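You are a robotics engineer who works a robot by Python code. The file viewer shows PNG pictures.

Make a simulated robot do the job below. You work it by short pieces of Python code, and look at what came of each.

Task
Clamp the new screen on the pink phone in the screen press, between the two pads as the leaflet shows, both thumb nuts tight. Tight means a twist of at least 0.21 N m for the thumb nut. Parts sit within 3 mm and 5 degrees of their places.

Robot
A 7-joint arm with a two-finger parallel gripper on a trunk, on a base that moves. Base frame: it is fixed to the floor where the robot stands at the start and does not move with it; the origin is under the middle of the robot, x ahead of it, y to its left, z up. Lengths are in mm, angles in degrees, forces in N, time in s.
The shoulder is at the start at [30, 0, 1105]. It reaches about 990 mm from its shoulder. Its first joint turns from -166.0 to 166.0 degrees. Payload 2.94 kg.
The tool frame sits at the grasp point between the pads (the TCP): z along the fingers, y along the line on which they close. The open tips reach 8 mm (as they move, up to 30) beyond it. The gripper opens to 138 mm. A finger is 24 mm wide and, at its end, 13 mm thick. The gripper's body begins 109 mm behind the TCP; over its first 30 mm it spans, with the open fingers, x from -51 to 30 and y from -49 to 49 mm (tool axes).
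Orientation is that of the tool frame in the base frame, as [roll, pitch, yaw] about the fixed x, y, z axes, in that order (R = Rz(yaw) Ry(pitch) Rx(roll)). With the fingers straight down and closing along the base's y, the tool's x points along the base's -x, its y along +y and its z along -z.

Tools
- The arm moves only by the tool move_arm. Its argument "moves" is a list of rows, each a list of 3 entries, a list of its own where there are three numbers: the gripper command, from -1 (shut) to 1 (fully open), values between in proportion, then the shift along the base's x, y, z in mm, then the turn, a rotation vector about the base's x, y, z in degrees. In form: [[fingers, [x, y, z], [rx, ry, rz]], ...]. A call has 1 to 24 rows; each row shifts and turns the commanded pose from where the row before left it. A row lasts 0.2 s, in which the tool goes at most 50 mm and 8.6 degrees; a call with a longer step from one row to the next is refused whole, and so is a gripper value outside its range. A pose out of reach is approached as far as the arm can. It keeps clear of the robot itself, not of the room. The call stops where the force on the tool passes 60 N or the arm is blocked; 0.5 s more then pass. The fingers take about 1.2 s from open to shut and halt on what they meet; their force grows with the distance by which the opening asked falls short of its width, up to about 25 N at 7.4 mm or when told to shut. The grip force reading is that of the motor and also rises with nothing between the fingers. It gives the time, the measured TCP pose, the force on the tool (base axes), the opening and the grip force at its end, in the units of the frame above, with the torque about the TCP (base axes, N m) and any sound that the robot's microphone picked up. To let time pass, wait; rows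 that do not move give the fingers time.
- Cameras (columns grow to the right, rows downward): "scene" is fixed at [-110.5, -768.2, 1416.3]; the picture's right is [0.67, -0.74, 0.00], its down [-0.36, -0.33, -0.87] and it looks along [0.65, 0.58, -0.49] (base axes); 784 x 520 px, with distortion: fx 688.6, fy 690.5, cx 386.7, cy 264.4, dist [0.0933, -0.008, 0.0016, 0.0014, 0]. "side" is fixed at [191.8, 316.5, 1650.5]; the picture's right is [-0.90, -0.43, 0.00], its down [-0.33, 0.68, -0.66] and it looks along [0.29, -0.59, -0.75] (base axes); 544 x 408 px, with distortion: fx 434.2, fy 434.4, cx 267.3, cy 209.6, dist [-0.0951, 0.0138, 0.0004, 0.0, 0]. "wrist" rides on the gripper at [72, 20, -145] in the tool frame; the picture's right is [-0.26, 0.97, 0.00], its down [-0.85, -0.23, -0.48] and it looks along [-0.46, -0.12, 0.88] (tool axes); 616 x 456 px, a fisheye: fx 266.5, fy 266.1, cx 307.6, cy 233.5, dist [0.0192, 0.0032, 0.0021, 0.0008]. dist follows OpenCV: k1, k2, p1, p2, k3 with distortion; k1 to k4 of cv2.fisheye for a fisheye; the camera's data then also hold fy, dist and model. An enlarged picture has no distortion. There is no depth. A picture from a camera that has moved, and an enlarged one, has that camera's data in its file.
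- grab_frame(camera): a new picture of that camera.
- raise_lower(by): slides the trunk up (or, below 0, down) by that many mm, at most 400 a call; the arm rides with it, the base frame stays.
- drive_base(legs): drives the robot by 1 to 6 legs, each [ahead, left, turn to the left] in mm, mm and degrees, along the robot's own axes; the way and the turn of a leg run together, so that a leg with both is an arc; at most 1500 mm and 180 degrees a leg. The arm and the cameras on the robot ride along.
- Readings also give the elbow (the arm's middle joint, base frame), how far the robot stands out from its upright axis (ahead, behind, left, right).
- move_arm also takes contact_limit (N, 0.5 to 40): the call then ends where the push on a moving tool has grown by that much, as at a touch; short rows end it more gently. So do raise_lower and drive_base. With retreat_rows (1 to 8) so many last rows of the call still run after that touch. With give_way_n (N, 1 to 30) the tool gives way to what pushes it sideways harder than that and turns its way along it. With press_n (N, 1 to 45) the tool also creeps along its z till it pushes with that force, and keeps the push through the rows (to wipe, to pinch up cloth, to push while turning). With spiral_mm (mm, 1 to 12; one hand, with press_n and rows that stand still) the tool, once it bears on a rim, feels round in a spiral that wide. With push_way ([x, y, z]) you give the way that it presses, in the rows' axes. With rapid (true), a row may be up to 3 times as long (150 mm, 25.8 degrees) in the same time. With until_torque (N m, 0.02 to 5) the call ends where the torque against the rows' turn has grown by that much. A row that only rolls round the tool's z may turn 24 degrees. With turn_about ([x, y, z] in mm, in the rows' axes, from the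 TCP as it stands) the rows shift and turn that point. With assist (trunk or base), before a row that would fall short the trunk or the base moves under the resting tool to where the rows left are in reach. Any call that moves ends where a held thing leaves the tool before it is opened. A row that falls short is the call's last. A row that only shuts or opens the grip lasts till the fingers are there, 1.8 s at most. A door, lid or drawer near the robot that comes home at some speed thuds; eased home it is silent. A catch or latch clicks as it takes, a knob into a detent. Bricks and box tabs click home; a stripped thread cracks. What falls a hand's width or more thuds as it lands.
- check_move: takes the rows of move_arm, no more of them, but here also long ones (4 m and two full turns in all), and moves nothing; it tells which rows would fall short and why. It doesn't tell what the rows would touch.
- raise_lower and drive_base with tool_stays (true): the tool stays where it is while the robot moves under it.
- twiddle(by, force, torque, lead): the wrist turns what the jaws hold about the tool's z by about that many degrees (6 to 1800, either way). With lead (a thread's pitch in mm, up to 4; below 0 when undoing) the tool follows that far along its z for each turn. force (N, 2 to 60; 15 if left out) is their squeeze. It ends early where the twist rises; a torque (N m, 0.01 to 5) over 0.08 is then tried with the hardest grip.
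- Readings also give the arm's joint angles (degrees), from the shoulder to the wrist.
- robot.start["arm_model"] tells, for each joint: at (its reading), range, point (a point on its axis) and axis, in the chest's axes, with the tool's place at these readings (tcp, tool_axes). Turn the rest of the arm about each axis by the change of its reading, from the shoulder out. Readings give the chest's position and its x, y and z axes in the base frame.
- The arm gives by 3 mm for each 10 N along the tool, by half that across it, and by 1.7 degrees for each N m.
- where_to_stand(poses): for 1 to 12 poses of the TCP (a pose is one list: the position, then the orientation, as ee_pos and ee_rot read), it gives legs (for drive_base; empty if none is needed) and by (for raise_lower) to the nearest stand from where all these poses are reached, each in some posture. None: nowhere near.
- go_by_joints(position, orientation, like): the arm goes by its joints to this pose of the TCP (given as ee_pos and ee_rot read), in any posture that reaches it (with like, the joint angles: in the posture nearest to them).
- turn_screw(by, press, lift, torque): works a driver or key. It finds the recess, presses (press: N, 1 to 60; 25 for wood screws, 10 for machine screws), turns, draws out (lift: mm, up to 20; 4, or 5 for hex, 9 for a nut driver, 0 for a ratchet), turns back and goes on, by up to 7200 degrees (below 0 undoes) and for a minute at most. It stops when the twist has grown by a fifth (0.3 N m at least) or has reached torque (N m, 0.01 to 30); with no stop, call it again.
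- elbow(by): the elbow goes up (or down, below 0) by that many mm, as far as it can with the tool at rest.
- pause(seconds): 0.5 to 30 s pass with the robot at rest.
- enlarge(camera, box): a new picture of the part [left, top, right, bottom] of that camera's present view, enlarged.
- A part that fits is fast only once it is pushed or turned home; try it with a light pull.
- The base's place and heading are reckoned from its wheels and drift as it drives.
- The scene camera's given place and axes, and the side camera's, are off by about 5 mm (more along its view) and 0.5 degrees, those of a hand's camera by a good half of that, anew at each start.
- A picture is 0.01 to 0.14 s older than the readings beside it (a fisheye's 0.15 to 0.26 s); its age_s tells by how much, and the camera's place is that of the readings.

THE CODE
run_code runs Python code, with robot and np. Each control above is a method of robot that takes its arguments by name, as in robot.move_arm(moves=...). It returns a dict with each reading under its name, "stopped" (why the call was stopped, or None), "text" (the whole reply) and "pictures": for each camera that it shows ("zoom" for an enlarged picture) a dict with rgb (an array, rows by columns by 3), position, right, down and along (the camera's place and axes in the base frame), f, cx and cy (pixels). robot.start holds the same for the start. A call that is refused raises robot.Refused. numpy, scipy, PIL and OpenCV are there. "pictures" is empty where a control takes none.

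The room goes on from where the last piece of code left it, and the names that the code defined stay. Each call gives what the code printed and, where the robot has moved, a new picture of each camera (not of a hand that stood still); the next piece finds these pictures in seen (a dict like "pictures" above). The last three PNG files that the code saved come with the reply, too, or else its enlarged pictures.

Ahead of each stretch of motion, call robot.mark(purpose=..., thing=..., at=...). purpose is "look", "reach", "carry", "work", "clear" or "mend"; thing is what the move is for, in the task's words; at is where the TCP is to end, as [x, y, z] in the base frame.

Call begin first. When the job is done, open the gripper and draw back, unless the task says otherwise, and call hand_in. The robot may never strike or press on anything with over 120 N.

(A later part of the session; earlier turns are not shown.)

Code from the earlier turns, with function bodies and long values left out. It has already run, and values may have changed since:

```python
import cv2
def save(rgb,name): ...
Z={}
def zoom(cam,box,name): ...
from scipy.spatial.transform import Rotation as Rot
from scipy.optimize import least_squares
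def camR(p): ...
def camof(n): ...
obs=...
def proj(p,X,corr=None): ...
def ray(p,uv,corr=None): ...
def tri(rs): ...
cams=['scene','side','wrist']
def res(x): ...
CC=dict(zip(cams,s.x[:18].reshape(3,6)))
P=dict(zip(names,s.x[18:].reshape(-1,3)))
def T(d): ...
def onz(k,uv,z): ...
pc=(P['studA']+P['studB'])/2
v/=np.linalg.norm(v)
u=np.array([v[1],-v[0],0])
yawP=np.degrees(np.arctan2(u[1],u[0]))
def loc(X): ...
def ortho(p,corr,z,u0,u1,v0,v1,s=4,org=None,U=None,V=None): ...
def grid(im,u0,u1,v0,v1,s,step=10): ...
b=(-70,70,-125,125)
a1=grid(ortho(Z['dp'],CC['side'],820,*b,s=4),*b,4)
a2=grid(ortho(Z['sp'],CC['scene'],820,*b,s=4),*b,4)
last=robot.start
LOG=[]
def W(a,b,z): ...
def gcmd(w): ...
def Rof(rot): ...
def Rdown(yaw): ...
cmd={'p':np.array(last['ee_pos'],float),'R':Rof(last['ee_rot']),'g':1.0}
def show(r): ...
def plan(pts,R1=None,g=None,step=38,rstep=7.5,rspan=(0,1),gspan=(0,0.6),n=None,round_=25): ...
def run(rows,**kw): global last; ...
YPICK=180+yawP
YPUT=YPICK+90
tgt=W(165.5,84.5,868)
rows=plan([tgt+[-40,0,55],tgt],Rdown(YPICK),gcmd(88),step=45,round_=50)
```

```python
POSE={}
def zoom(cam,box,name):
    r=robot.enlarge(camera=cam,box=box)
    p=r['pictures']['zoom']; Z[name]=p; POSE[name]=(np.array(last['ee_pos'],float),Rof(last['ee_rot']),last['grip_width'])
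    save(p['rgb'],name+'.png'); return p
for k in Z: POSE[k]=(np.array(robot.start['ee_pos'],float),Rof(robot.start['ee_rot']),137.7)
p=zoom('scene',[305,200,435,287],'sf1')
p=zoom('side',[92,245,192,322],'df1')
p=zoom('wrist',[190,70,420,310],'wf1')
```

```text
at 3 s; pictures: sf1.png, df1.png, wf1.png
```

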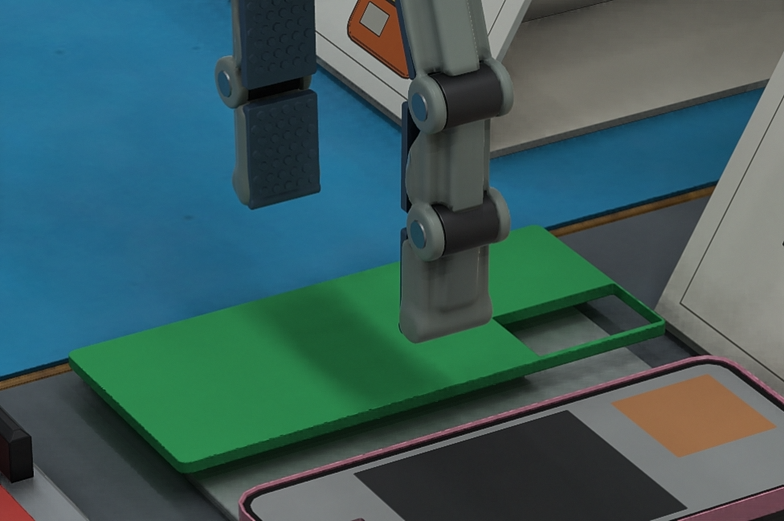

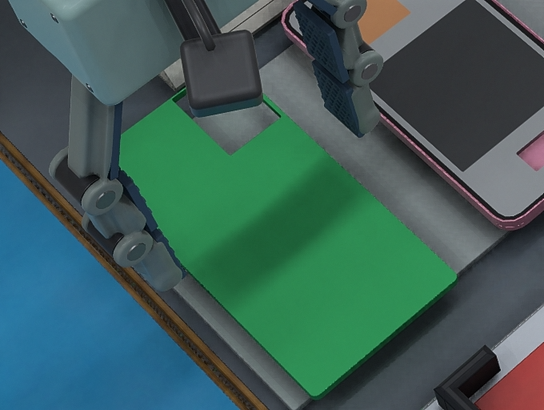

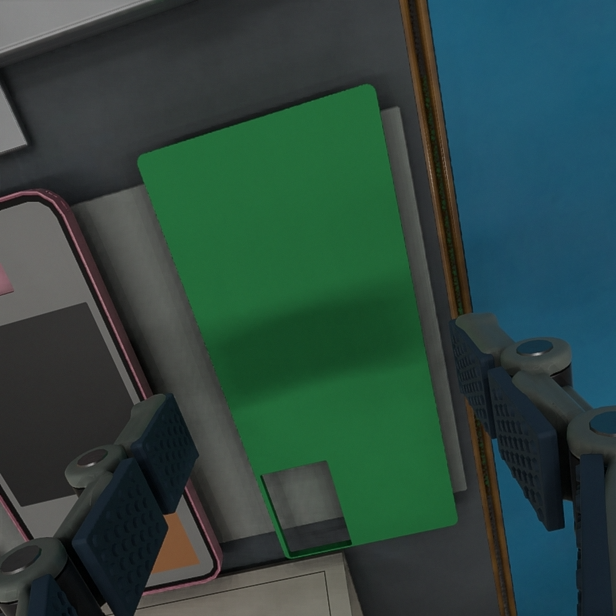

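```python
p=zoom('wrist',[130,0,290,140],'wa1')
p=zoom('wrist',[110,120,270,320],'wb1')
p=zoom('wrist',[15,30,175,190],'wc1')
print({a:b for a,b in p.items() if a!='rgb'})
```

```text
{'position': array([ 600. ,   24.6, 1013.7]), 'right': array([ 0.53,  0.85, -0.01]), 'down': array([ 0.75, -0.46,  0.47]), 'along': array([ 0.4 , -0.25, -0.88]), 'f': 313.4, 'cx': 672.0, 'cy': 672.0, 'age_s': 0.169}
at 3 s; pictures: wa1.png, wb1.png, wc1.png
```

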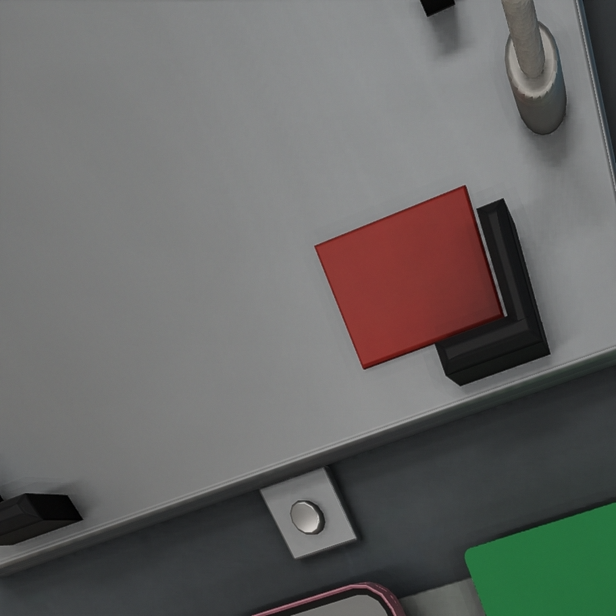

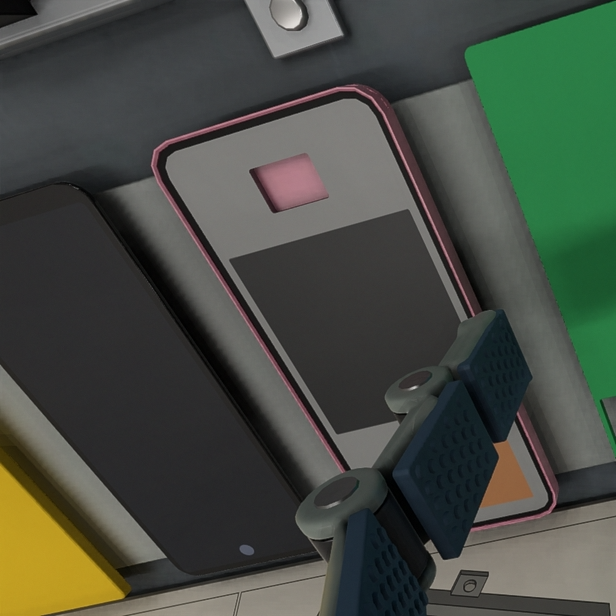

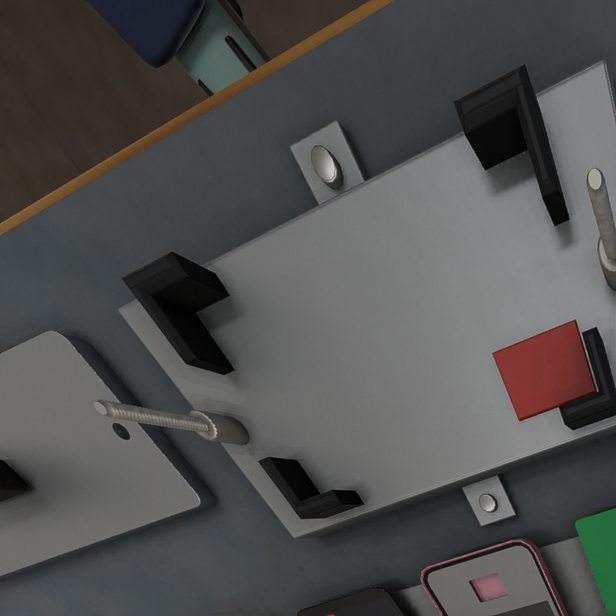

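```python
def campose(p,corr):
    R=camR(p); c=np.array(p['position'],float)
    if corr is not None:
        c=c+corr[:3]@R; R=Rot.from_rotvec(np.radians(corr[3:6])).as_matrix()@R
    return R,c
def proj(p,X,corr=None):
    R,c=campose(p,corr); q=(np.asarray(X,float)-c)@R.T
    return np.stack([p['f']*q[...,0]/q[...,2]+p['cx'],p['f']*q[...,1]/q[...,2]+p['cy']],-1)
def ray(p,uv,corr=None):
    R,c=campose(p,corr)
    d=np.array([(uv[0]-p['cx'])/p['f'],(uv[1]-p['cy'])/p['f'],1])@R
    return c,d/np.linalg.norm(d)
def add(n,**kw): obs.setdefault(n,{}).update(kw)
add('tabF',wa1=(305.5,517.5),wc1=(488,503))
add('tabN',wc1=(323,164))
add('studB',wc1=(101,408)); add('studA',wc1=(595,179))
add('red1',wa1=(466,186.5)); add('red2',wa1=(316,246)); add('red3',wa1=(363.5,367.5))
add('holeA',wc1=(121,431))
add('sccam',wb1=(247,550))
add('bat1',wb1=(409,210),sf1=(354,474),df1=(377,82)); add('bat2',wb1=(230,259.5),df1=(464,170)); add('bat3',wb1=(335,434),sf1=(686,509)); add('bat4',sf1=(569,410))
add('gwin',sf1=(492,319),df1=(232,155),wf1=(327,461))
add('gwin2',sf1=(538,356),df1=(282,118),wf1=(261,474))
# hand points: name -> (side, {pic:uv})
hobs={'kn':[(+1,'sf1',(225,82)),(-1,'sf1',(417,233)),(+1,'df1',(132,250)),(-1,'df1',(371,67)),(+1,'wf1',(535,349)),(-1,'wf1',(92,458.5)),(-1,'wb1',(415,380.5)),
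            (+1,'sf0',(49,83)),(-1,'sf0',(603,303)),(+1,'wp',(545,177))]}
def bundle(verbose=True):
    global CC,P,HK
    names=[n for n in obs if len(obs[n])>1]
    X0=np.array([tri([ray(Z[k],uv) for k,uv in obs[n].items()]) for n in names])
    ws=sorted({round(POSE[k][2]) for s_,k,uv in hobs['kn']})
    pk=sorted({tuple(POSE[k][0]) for n in names for k in obs[n]}|{tuple(POSE[k][0]) for s_,k,uv in hobs['kn']})
    nP=len(pk);nw=len(ws)
    def unpack(x):
        C=dict(zip(cams,x[:18].reshape(3,6)));D=dict(zip(pk,x[18:18+6*nP].reshape(-1,6)));o=18+6*nP
        xk=x[o];yz=dict(zip(ws,x[o+1:o+1+2*nw].reshape(-1,2)));X=x[o+1+2*nw:].reshape(-1,3);return C,D,xk,yz,X
    def mv(k,X,D,inv):
        p0=POSE[k][0];d=D[tuple(p0)];R=Rot.from_rotvec(np.radians(d[3:]))
        return R.inv().apply(X-p0-d[:3])+p0 if inv else R.apply(X-p0)+p0+d[:3]
    def res(x,pr=False):
        C,D,xk,yz,X=unpack(x);r=[]
        for i,n in enumerate(names):
            e={k:proj(Z[k],mv(k,X[i],D,True) if k[0]=='w' else X[i],C[camof(k)])-uv for k,uv in obs[n].items()}
            for q in e.values(): r+=list(q/0.8)
            if pr: print(n,X[i],{k:np.round(q,1).tolist() for k,q in e.items() if np.abs(q).max()>1})
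        for s_,k,uv in hobs['kn']:
            p0,R0,w=POSE[k];y,z=yz[round(w)];Xh=p0+R0.apply([xk,s_*y,z])
            e=proj(Z[k],Xh if k[0]=='w' else mv(k,Xh,D,False),C[camof(k)])-uv;r+=list(e/1.2)
            if pr: print('kn',s_,k,e)
        for c in cams:
            s=0.55 if c=='wrist' else 1
            r+=list(C[c][:3]/(3.5*s))+list(C[c][3:]/(0.35*s))
        for d in D.values(): r+=list(d[:3]/0.3)+list(d[3:]/0.08)
        return np.array(r)
    x0=np.r_[np.zeros(18+6*nP),14,np.array([[w/2+8,-20] for w in ws]).ravel(),X0.ravel()]
    s=least_squares(res,x0,loss='soft_l1',f_scale=2)
    if verbose: res(s.x,True)
    CC,D,xk,yz,X=unpack(s.x);P=dict(zip(names,X));HK=(xk,yz)
    print(CC,xk,yz);print(D)
bundle()
```

```text
nut1 [ 494.02 -392.55  815.99] {}
nut2 [ 570.37 -556.96  816.37] {}
holeA [ 416.19 -206.5   808.65] {}
holeB [ 352.19 -404.51  808.96] {}
studB [ 453.04 -148.84  857.31] {}
studA [513.2   49.69 857.28] {}
tabF [542.34 -67.58 806.78] {}
tabN [423.65 -31.87 806.77] {}
phcam [ 700.88 -154.01  818.3 ] {}
sccam [ 677.46 -234.92  813.75] {}
red1 [515.4   24.9  815.16] {}
red2 [503.38 -14.66 815.41] {}
red3 [527.62 -22.38 815.18] {'dp': [-1.3, 0.3]}
baseFB [ 495.91 -175.32  814.2 ] {}
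baseNB [ 402.36 -147.42  814.19] {}
bat1 [603.83 -71.79 818.42] {'sf1': [0.6, -1.3], 'df1': [85.0, 89.4]}
bat2 [ 585.16 -131.64  818.27] {'dr': [-1.3, -1.2], 'wr': [1.3, -0.7], 'wb1': [1.3, -0.9], 'df1': [107.3, -85.7]}
bat3 [ 652.37 -153.13  818.66] {'dr': [0.3, -1.1], 'wr': [-2.3, -0.6]}
bat4 [671.43 -92.81 818.52] {'wr': [-3.4, 0.1]}
gwin [701.36 -35.89 815.48] {'df1': [-1.3, 0.5], 'wf1': [-1.5, -0.4]}
gwin2 [693.16 -61.57 815.56] {}
kn 1 sf1 [ 0.27 -0.01]
kn -1 sf1 [2.35 0.78]
kn 1 df1 [ 4.63 -0.  ]
kn -1 df1 [0.27 2.05]
kn 1 wf1 [0.31 0.98]
kn -1 wf1 [0.   0.77]
kn -1 wb1 [-0.15  1.5 ]
kn 1 sf0 [ 2.27 -0.95]
kn -1 sf0 [-1.82  0.53]
kn 1 wp [ 0.58 -1.39]
{'scene': array([-1.6 ,  1.8 , -5.92,  0.15, -0.16,  0.37]), 'side': array([-0.63, -2.17, -3.33, -0.18, -0.13, -0.01]), 'wrist': array([ 0.22, -0.33,  1.43, -0.03,  0.28, -0.13])} 11.315366902372107 {88: array([ 57.97, -15.18]), 138: array([ 82.27, -30.13])}
{(np.float64(258.7), np.float64(-240.3), np.float64(1150.1)): array([ 0.11, -0.07, -0.1 , -0.05, -0.  ,  0.01]), (np.float64(662.2), np.float64(-15.9), np.float64(865.8)): array([-0.08,  0.08,  0.07,  0.01,  0.02, -0.05])}
at 3 s; pictures: none, as the robot has not moved
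```

```python
obs['bat1']['df1']=(464,170); del obs['bat2']['df1']; obs['bat4']['df1']=(377,82)
del obs['bat4']['wr']; del obs['bat3']['wr']
bundle()
def crops(items,name,h=24,s=5,cols=5):
    tiles=[]
    for k,uv in items:
        M=np.array([[s,0,h*s-uv[0]*s],[0,s,h*s-uv[1]*s]],float)
        t=cv2.warpAffine(Z[k]['rgb'],M,(2*h*s,2*h*s),flags=cv2.INTER_CUBIC)
        t=(255*(t/255.)**0.7).astype(np.uint8)
        cv2.drawMarker(t,(h*s,h*s),(255,0,0),cv2.MARKER_CROSS,10,1);cv2.putText(t,f'{k} {uv[0]:.0f},{uv[1]:.0f}',(2,12),0,0.4,(255,255,0));tiles.append(t)
    while len(tiles)%cols: tiles.append(np.zeros_like(tiles[0]))
    save(np.vstack([np.hstack(tiles[i:i+cols]) for i in range(0,len(tiles),cols)]),name)
crops([(k,uv) for s_,k,uv in hobs['kn']]+[('sf1',(251,209)),('sf1',(321,191)),('df1',(361,137)),('wf1',(451,321)),('wf1',(172,394)),('wf1',(199,455)),('df1',(186,272)),('sf1',(401,328)),('sf0',(116,276)),('sf0',(219,247))],'c.png')
```

```text
nut1 [ 494.43 -392.29  815.46] {}
nut2 [ 570.82 -556.82  815.68] {}
holeA [ 416.47 -206.23  808.46] {}
holeB [ 352.51 -404.17  808.54] {}
studB [ 453.35 -148.62  857.16] {}
studA [513.59  49.76 857.16] {}
tabF [542.66 -67.44 806.68] {}
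tabN [424.03 -31.66 806.62] {}
phcam [ 701.49 -153.83  817.83] {}
sccam [ 677.63 -234.92  813.59] {}
red1 [515.77  24.99 815.03] {}
red2 [503.73 -14.56 815.28] {}
red3 [527.95 -22.31 815.02] {}
baseFB [ 496.36 -175.03  813.83] {}
baseNB [ 402.77 -147.07  813.88] {}
bat1 [603.87 -71.93 818.19] {'sr': [-0.3, 1.0], 'df1': [-0.5, 1.4]}
bat2 [ 585.26 -132.04  818.17] {'dr': [-0.5, -1.5]}
bat3 [ 652.52 -153.3   818.39] {'dr': [0.9, -1.1]}
bat4 [670.35 -93.78 818.86] {'dr': [1.5, -0.3], 'sf1': [-1.3, 1.0], 'df1': [-11.1, -3.6]}
gwin [701.85 -35.91 815.15] {'wf1': [-1.1, -0.4]}
gwin2 [693.61 -61.6  815.27] {}
kn 1 sf1 [ 0.11 -0.2 ]
kn -1 sf1 [2.2  0.52]
kn 1 df1 [5.57 0.19]
kn -1 df1 [0.94 2.14]
kn 1 wf1 [0.15 0.79]
kn -1 wf1 [0.11 0.8 ]
kn -1 wb1 [-0.02  1.54]
kn 1 sf0 [ 1.98 -0.67]
kn -1 sf0 [-1.73  0.52]
kn 1 wp [ 0.62 -1.02]
{'scene': array([-1.7 ,  1.32, -5.69,  0.18, -0.18,  0.32]), 'side': array([ 0.45, -2.22, -3.03, -0.16, -0.05, -0.09]), 'wrist': array([ 0.23, -0.12,  1.64, -0.03,  0.26, -0.17])} 11.029494698835602 {88: array([ 57.95, -15.04]), 138: array([ 82.19, -30.23])}
{(np.float64(258.7), np.float64(-240.3), np.float64(1150.1)): array([ 0.11, -0.06, -0.09, -0.04,  0.01,  0.03]), (np.float64(662.2), np.float64(-15.9), np.float64(865.8)): array([-0.07,  0.08,  0.06,  0.  ,  0.01, -0.07])}
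at 3 s; pictures: c.png
```

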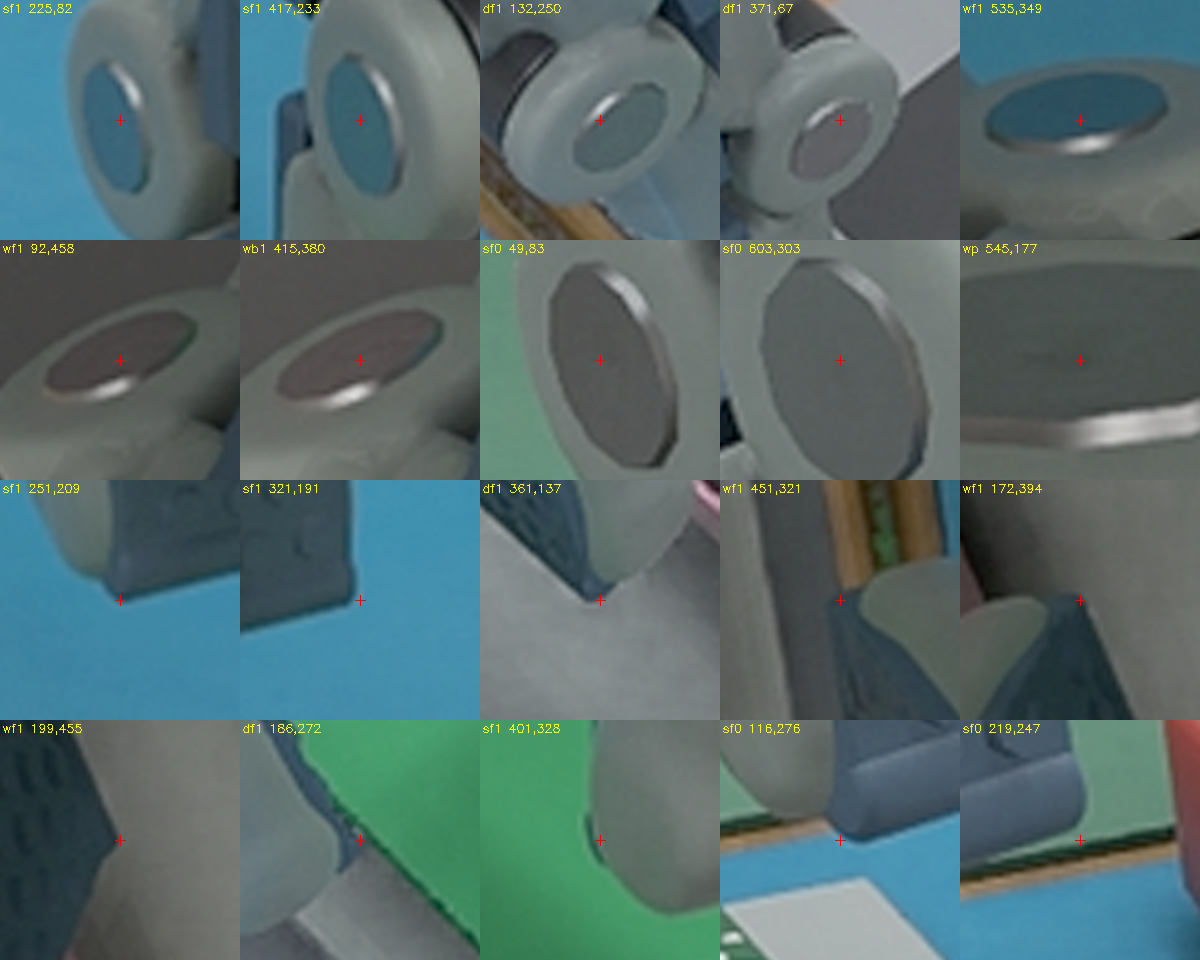

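```python
hobs={'kn':[(+1,'sf1',(224.2,83.4)),(-1,'sf1',(417,233.8)),(+1,'df1',(136,251.6)),(-1,'df1',(369.2,71)),(+1,'wf1',(534.2,346.6)),(-1,'wf1',(91.8,456.9)),(-1,'wb1',(414.4,379.1)),
            (+1,'sf0',(51,84.2)),(-1,'sf0',(603.4,305.4)),(+1,'wp',(545,174))]}
del obs['bat4']['df1']
bundle()
def setframe():
    global pc,u,v,yawP,YPICK,YPUT
    pc=(P['studA']+P['studB'])/2
    v=(P['studA']-P['studB'])+0; v[2]=0; print('stud gap',np.linalg.norm(v)); v/=np.linalg.norm(v); u=np.array([v[1],-v[0],0]); yawP=np.degrees(np.arctan2(u[1],u[0])); print(pc,yawP)
    YPICK=180+yawP; YPUT=YPICK+90
setframe()
def tool(k,X): p0,R0,w=POSE[k]; return R0.inv().apply(X-p0)
def ontool(k,uv,ax,val):
    c,d=ray(Z[k],uv,CC[camof(k)]);p0,R0,w=POSE[k];c=R0.inv().apply(c-p0);d=R0.inv().apply(d);return c+d*(val-c[ax])/d[ax]
print('tip+',tool('sf1',T({'sf1':(251,209),'wf1':(451,319)})))
print('tip-',tool('sf1',T({'df1':(359,137.5),'wf1':(171,392.5)})))
print(ontool('sf1',(251,209),1,45),ontool('sf1',(318,192),1,45),ontool('sf0',(120,276.5),1,70),ontool('sf0',(217,246),1,70))
print(ontool('wf1',(448.5,322),0,11),ontool('wf1',(173,395),0,11),ontool('wf1',(199,455),0,-11))
for n in P: print(n,loc(P[n]))
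b=(70,260,30,140)
a1=grid(ortho(Z['wf1'],CC['wrist'],815.3,*b,s=5),*b,5)
a2=grid(ortho(Z['sf1'],CC['scene'],815.3,*b,s=5),*b,5)
save(np.hstack([a1,a2]),'o1.png')
print(loc(np.array(last['ee_pos'])))
```

```text
nut1 [ 494.39 -392.46  815.46] {}
nut2 [ 570.94 -557.04  815.68] {}
holeA [ 416.35 -206.45  808.43] {}
holeB [ 352.43 -404.33  808.48] {}
studB [ 453.25 -148.79  857.07] {}
studA [513.54  49.66 856.93] {}
tabF [542.61 -67.6  806.5 ] {}
tabN [423.91 -31.85 806.43] {}
phcam [ 701.48 -153.98  817.75] {}
sccam [ 677.66 -235.08  813.53] {}
red1 [515.71  24.86 814.8 ] {}
red2 [503.67 -14.7  815.08] {}
red3 [527.9  -22.44 814.83] {}
baseFB [ 496.26 -175.22  813.77] {}
baseNB [ 402.63 -147.28  813.82] {}
bat1 [603.85 -72.07 818.04] {'sr': [-0.3, 1.1], 'df1': [-0.7, 1.4]}
bat2 [ 585.25 -132.19  818.04] {'dr': [-0.5, -1.6]}
bat3 [ 652.56 -153.42  818.3 ] {'dr': [0.8, -1.2]}
bat4 [671.53 -93.29 818.29] {}
gwin [701.85 -36.01 814.99] {'wf1': [-1.1, -0.2]}
gwin2 [693.61 -61.71 815.12] {}
kn 1 sf1 [-0.17 -0.2 ]
kn -1 sf1 [0.81 1.01]
kn 1 df1 [ 2.26 -0.33]
kn -1 df1 [ 3.   -0.57]
kn 1 wf1 [0.27 1.51]
kn -1 wf1 [0.49 0.5 ]
kn -1 wb1 [0.78 0.85]
kn 1 sf0 [ 1.09 -0.61]
kn -1 sf0 [-1.28  0.31]
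kn 1 wp [ 0.39 -1.  ]
{'scene': array([-2.45,  1.21, -6.19,  0.19, -0.22,  0.37]), 'side': array([ 0.41, -2.9 , -3.18, -0.13, -0.06, -0.06]), 'wrist': array([ 0.28, -0.24,  1.85, -0.02,  0.29, -0.14])} 11.38895264477716 {88: array([ 57.87, -14.52]), 138: array([ 82.13, -29.94])}
{(np.float64(258.7), np.float64(-240.3), np.float64(1150.1)): array([ 0.11, -0.07, -0.11, -0.02,  0.  ,  0.02]), (np.float64(662.2), np.float64(-15.9), np.float64(865.8)): array([-0.07,  0.09,  0.07, -0.02,  0.03, -0.07])}
stud gap 207.40841427032032
[483.4  -49.57 857.  ] -16.898181451266876
tip+ [10.19 45.16 22.7 ]
tip- [ 11.96 -42.69  17.86]
[10.05 45.   22.58] [-13.22  45.    22.72] [ 9.69 70.    7.96] [-13.58  70.     8.25]
[11.   43.83 19.05] [ 11.   -42.62  17.32] [-11.   -42.23  16.49]
nut1 [ 110.19 -324.89  815.46]
nut2 [ 231.28 -460.11  815.68]
holeA [ -18.55 -169.6   808.43]
holeB [ -22.19 -377.51  808.48]
studB [   0.   -103.7   857.07]
studA [ -0.   103.7  856.93]
tabF [ 61.9   -0.05 806.5 ]
tabN [-62.07  -0.34 806.43]
phcam [239.02 -36.52 817.75]
sccam [ 239.8  -121.03  813.53]
red1 [  9.29  80.6  814.8 ]
red2 [  9.26  39.25 815.08]
red3 [ 34.7   38.89 814.83]
baseFB [  48.83 -116.49  813.77]
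baseNB [ -48.87 -116.97  813.82]
bat1 [121.79  13.48 818.04]
bat2 [121.47 -49.45 818.04]
bat3 [192.05 -50.2  818.3 ]
bat4 [192.72  12.85 818.29]
gwin [205.08  76.47 814.99]
gwin2 [204.67  49.49 815.12]
[161.3   84.19 865.8 ]
at 3 s; pictures: o1.png
```

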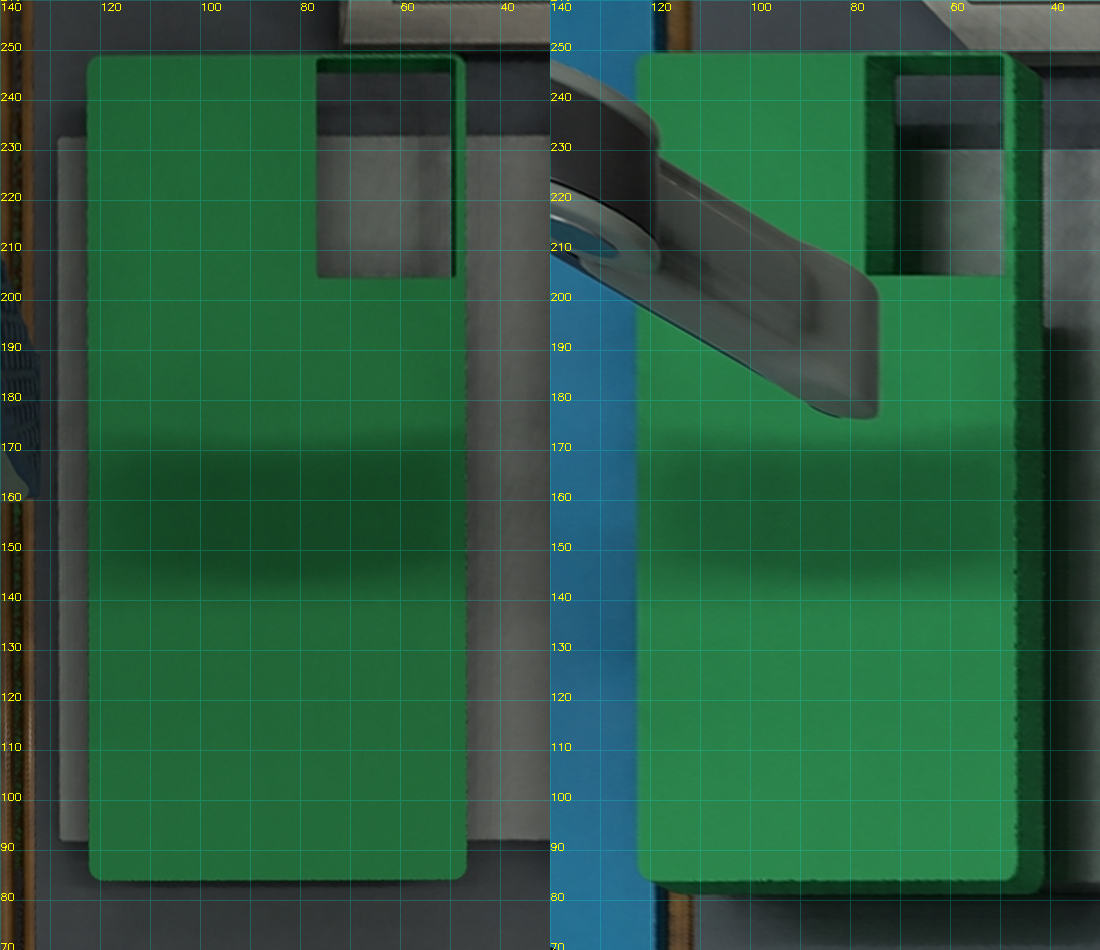

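```python
def sync():
    cmd['p']=np.array(last['ee_pos'],float);cmd['R']=Rof(last['ee_rot'])
def tipz(w): return 29.7-(85-np.sqrt(85**2-(w/2-11.8)**2))
print([round(tipz(w),1) for w in (138,88,75,72,24,18)])
sync()
tgt=W(166.5,84.5,836.8)
rows=plan([tgt],Rdown(YPICK),gcmd(84),step=12)
robot.mark(purpose='reach',thing='green pad',at=tgt.tolist())
r=run(rows)
p=zoom('scene',[305,210,435,297],'sf2')
p=zoom('wrist',[190,50,420,310],'wf2')
```

```text
[np.float64(7.6), np.float64(23.4), np.float64(25.7), np.float64(26.2), np.float64(29.7), np.float64(29.7)]
{'stopped': None, 'time_s': 4.7, 'ee_pos': [667.7, -16.4, 838.4], 'ee_rot': [179.8, 0.1, 162.9], 'wrist_force': [-0.3, 0.3, -1.0], 'wrist_torque': [0.01, 0.01, 0.02], 'grip_width': 84.2, 'grip_force': 0.1, 'joint angles': [7.7, 58.3, 11.7, 64.3, -11.5, 58.3, 21.7]} loc [166.71  85.31 838.4 ]
cmd [667.27 -17.11 836.8 ] err [0.43 0.71 1.6 ]
at 5 s; pictures: scene, wrist, side, sf2.png, wf2.png
```

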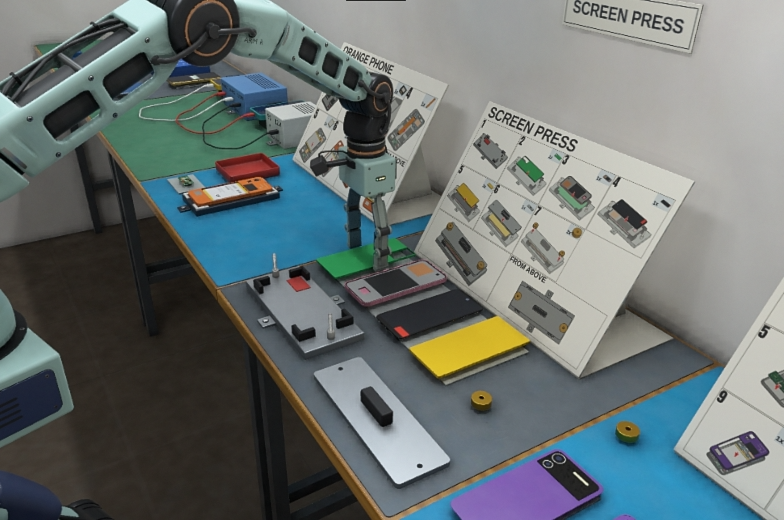

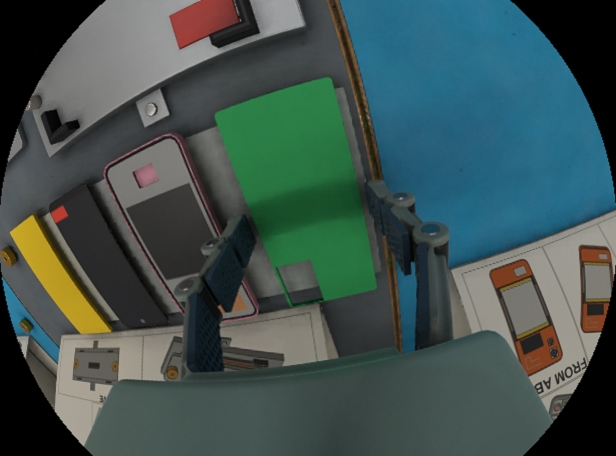

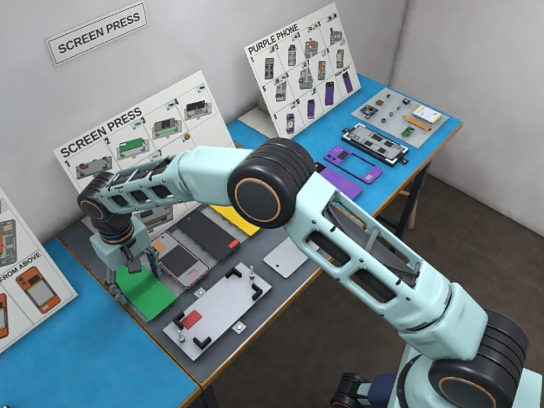

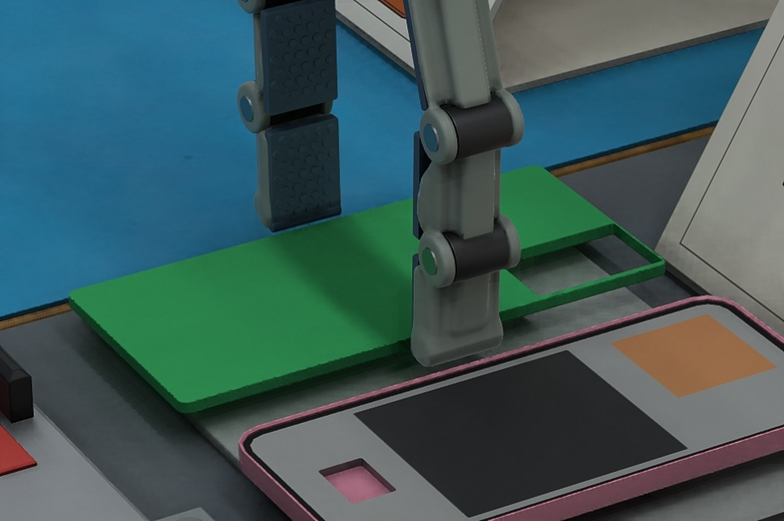

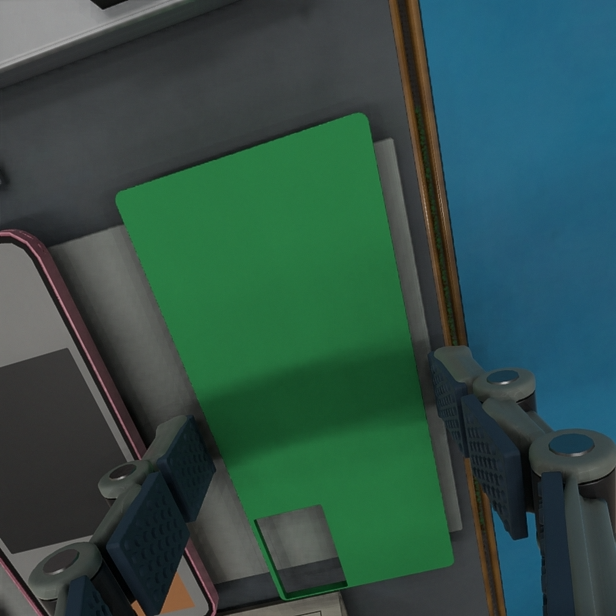

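```python
# true commanded pose: first target plus the rows of the last call
cmd['p']=np.array([662.53,-15.09,868.0]);cmd['R']=Rdown(180-16.6977)
for g,d,t in rows: cmd['p']=cmd['p']+d;cmd['R']=Rot.from_rotvec(np.radians(t))*cmd['R']
print(cmd['p'],cmd['R'].as_euler('xyz',degrees=True))
tgt=W(166.5,84.5,836.6)
Z3=[0,0,0]
rows=plan([tgt],Rdown(YPICK),gcmd(80),n=1)+[[gcmd(70),Z3,Z3]]
robot.mark(purpose='reach',thing='green pad',at=tgt.tolist())
r=run(rows)
p=zoom('scene',[305,210,435,297],'sf3')
p=zoom('wrist',[190,50,420,310],'wf3')
```

```text
[667.6 -16.3 839. ] [179.7   0.2 163. ]
{'stopped': None, 'time_s': 5.7, 'ee_pos': [666.8, -17.7, 836.7], 'ee_rot': [-179.9, -0.1, 162.9], 'wrist_force': [-0.3, 1.1, 2.8], 'wrist_torque': [0.08, -0.03, 0.01], 'grip_width': 75.8, 'grip_force': 14.8, 'joint angles': [7.6, 58.6, 11.6, 64.0, -11.6, 58.6, 21.7]} loc [166.22  83.8  836.7 ]
cmd [667.27 -17.11 836.6 ] err [-0.47 -0.59  0.1 ]
at 6 s; pictures: scene, wrist, side, sf3.png, wf3.png
```

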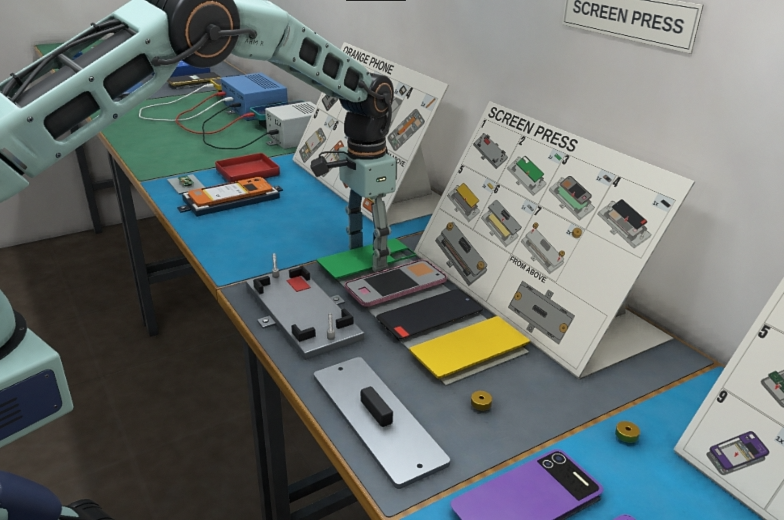

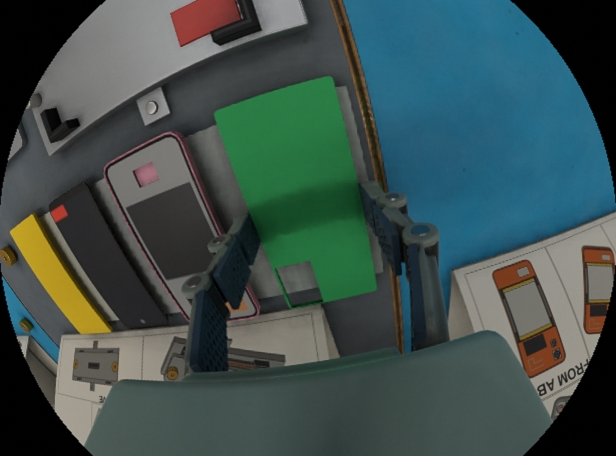

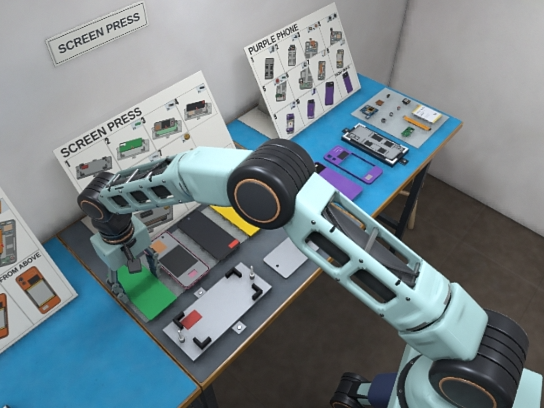

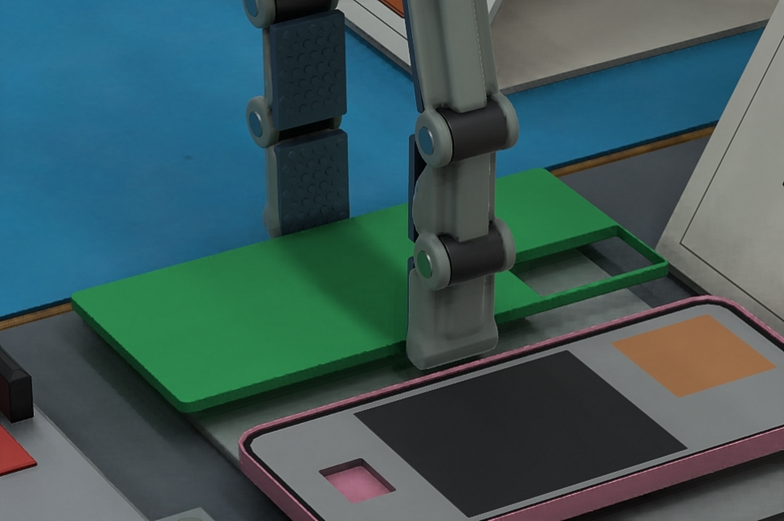

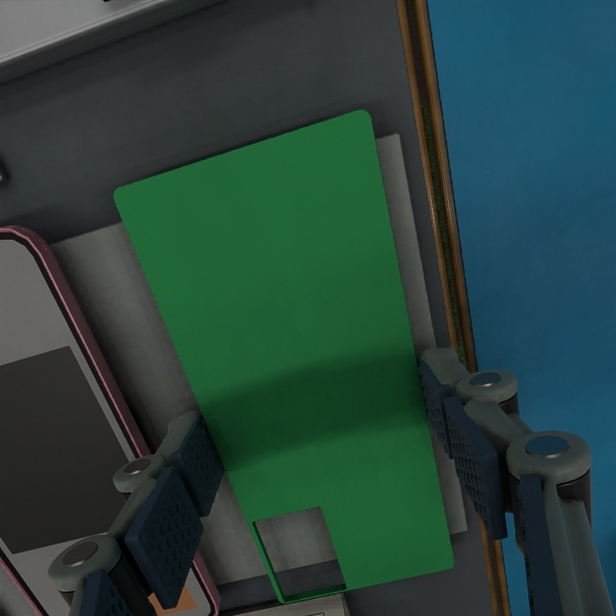

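```python
tgt=W(0,0,863)
rows=plan([W(166.5,84.5,895),W(0,0,900),tgt],Rdown(YPUT),step=30,rstep=7.5,rspan=(0.13,0.83),round_=35)
print(len(rows),robot.check_move(moves=rows)['text'])
robot.mark(purpose='carry',thing='green pad',at=tgt.tolist())
r=run(rows)
p=zoom('scene',[235,235,385,365],'sp4')
p=zoom('side',[155,255,285,368],'dp4')
p=zoom('wrist',[170,50,430,340],'wp4')
```

```text
18 every row is in reach
{'stopped': 'stopped in row 8: the held thing left the tool; the commanded pose is now the measured one', 'time_s': 7.7, 'ee_pos': [624.2, -25.7, 896.8], 'ee_rot': [-179.7, 0.0, -167.2], 'wrist_force': [-0.1, -0.3, 0.0], 'wrist_torque': [-0.03, 0.0, 0.02], 'grip_width': 69.1, 'grip_force': 0.1, 'joint angles': [13.3, 47.1, 17.9, 77.0, -15.8, 58.2, -5.2]} loc [127.79  63.76 896.8 ]
  > stopped in row 8: the held thing left the tool; the commanded pose is now the measured one
cmd [624.2 -25.7 896.8] err [0. 0. 0.]
at 8 s; pictures: scene, wrist, side, sp4.png, dp4.png, wp4.png
```

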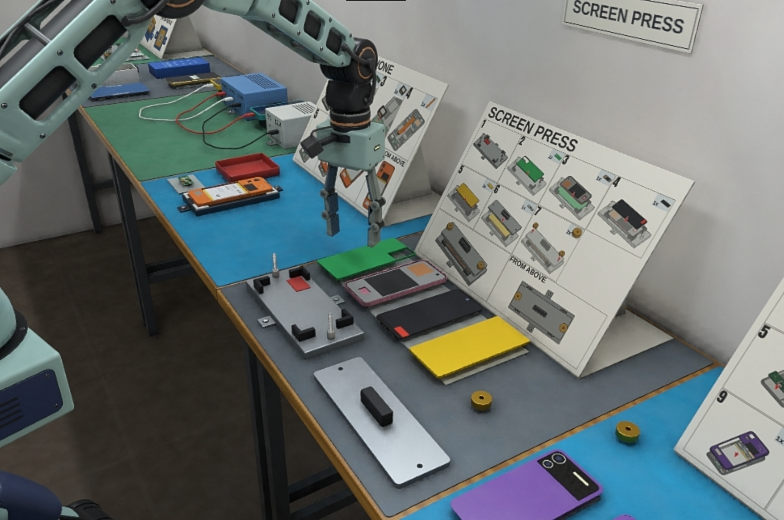

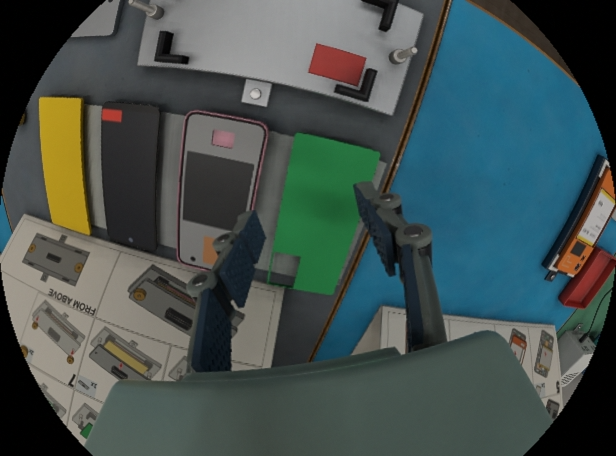

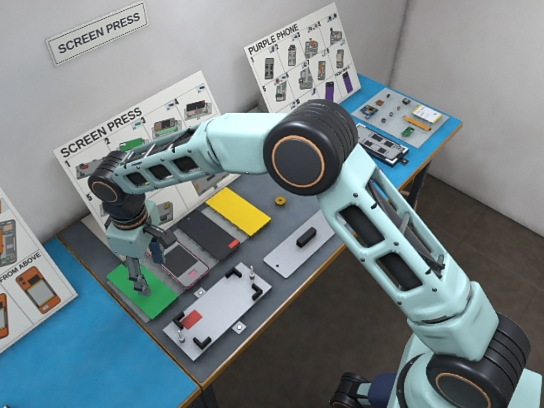

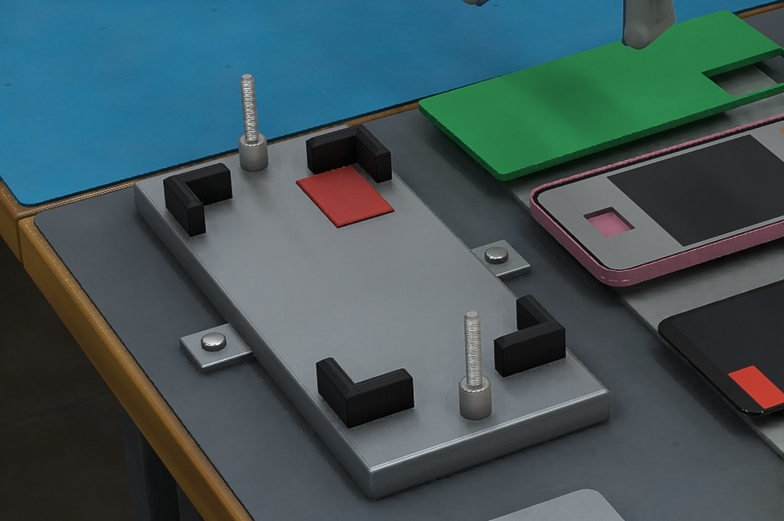

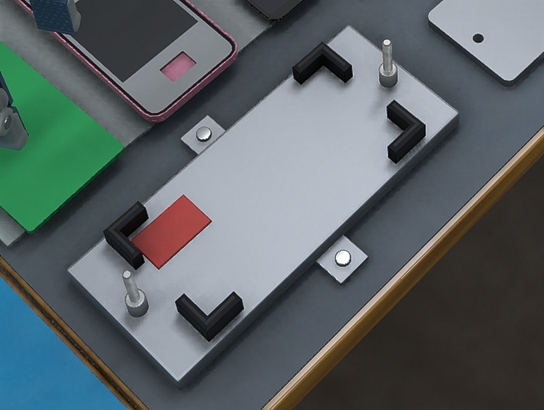

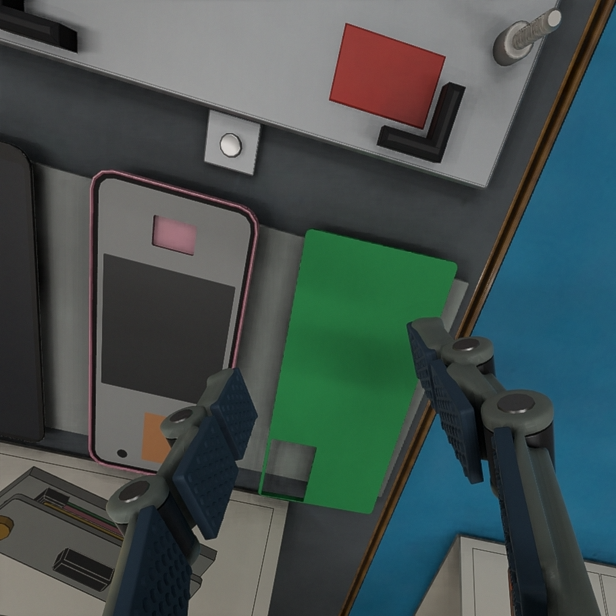

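```python
def onv(k,uv,val):
    c,d=ray(Z[k],uv,CC[camof(k)]); t=(val-(c-pc)@v)/(d@v); return loc(c+t*d)
print('tip in sf2',onv('sf2',(274,231),85.3+43.3),onv('sf2',(340,214),85.3+43.3))
p=zoom('scene',[305,210,435,297],'sf4')
b=(70,260,30,140)
a1=grid(ortho(Z['wp4'],CC['wrist'],815.0,*b,s=4),*b,4)
a2=grid(ortho(Z['sf4'],CC['scene'],815.0,*b,s=4),*b,4)
a3=grid(ortho(Z['wf3'],CC['wrist'],815.0,*b,s=4),*b,4)
save(np.hstack([a1,a2,a3]),'o1.png')
crops([('sf2',(274,231)),('sf2',(425,350)),('sf3',(280,231)),('sf3',(420,352)),('wf3',(420,365)),('wf3',(205,425)),('wp4',(412,330)),('wp4',(237,378))],'c.png',h=30,s=5,cols=4)
```

```text
tip in sf2 [158.   128.6  813.07] [181.25 128.6  812.76]
at 8 s; pictures: sf4.png, o1.png, c.png
```

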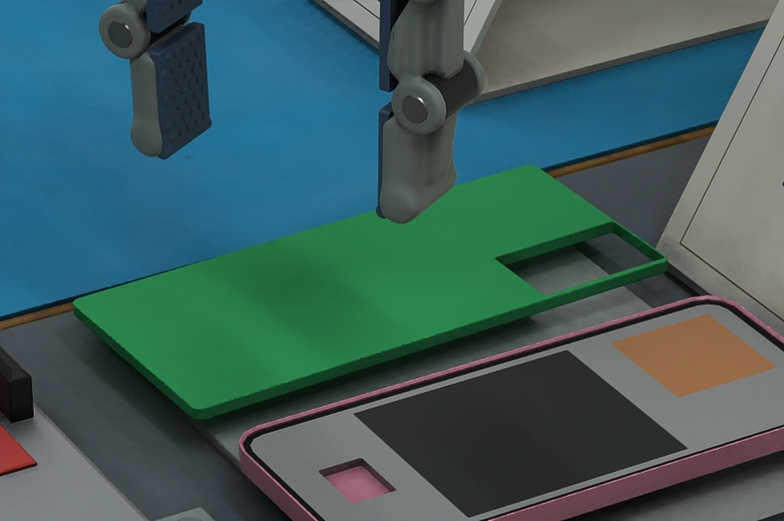

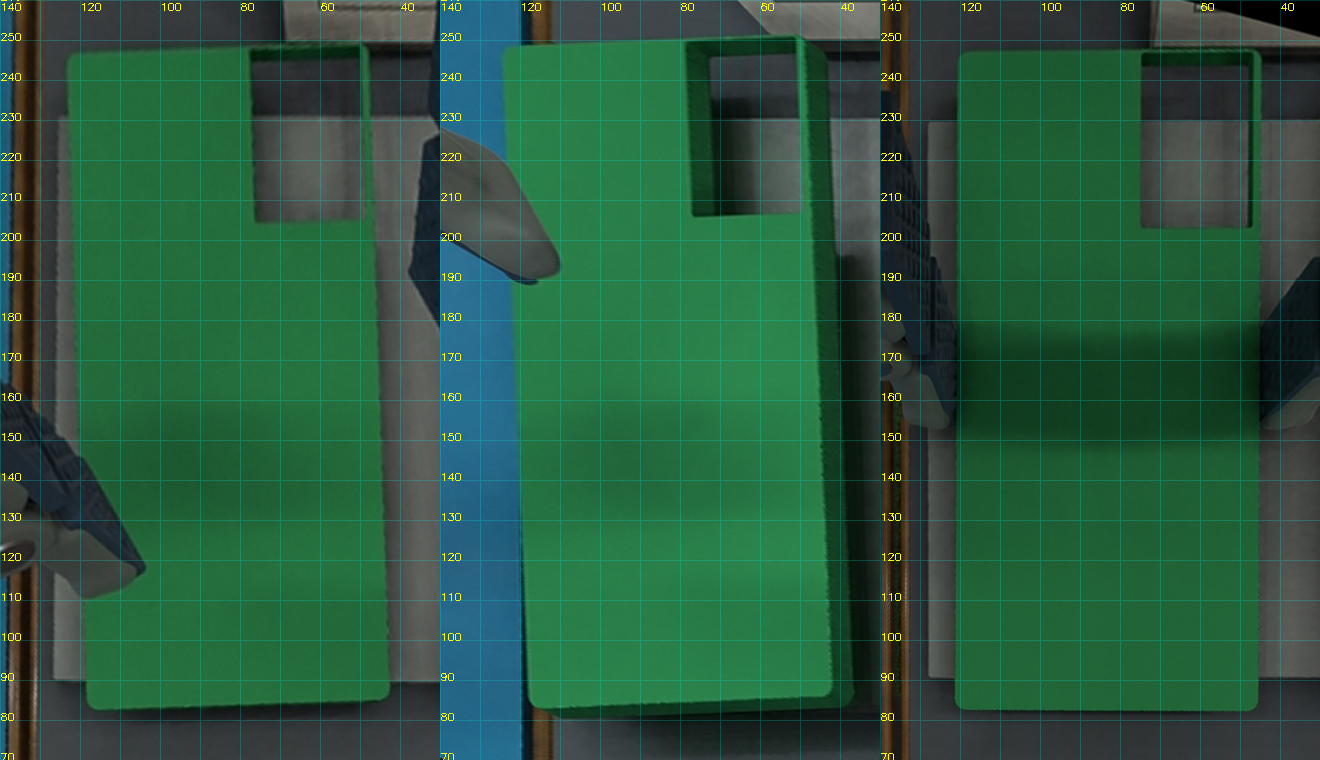

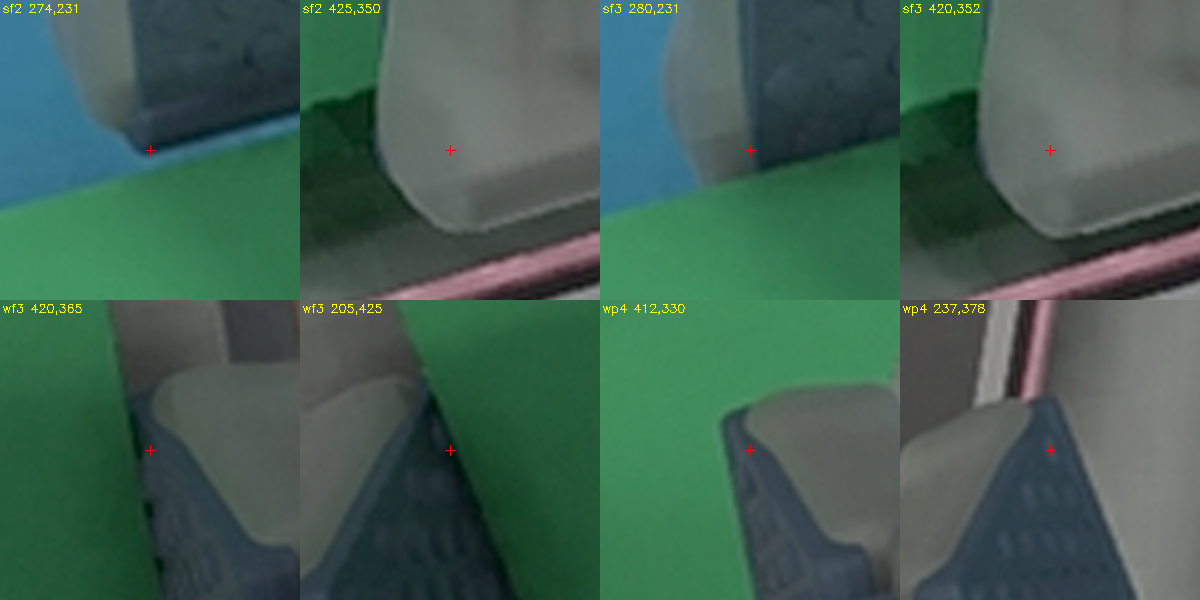

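```python
p=zoom('wrist',[290,0,430,120],'wq4')
p=zoom('wrist',[110,0,250,120],'wr4')
p=zoom('wrist',[90,95,280,285],'ws4')
```

```text
at 8 s; pictures: wq4.png, wr4.png, ws4.png
```

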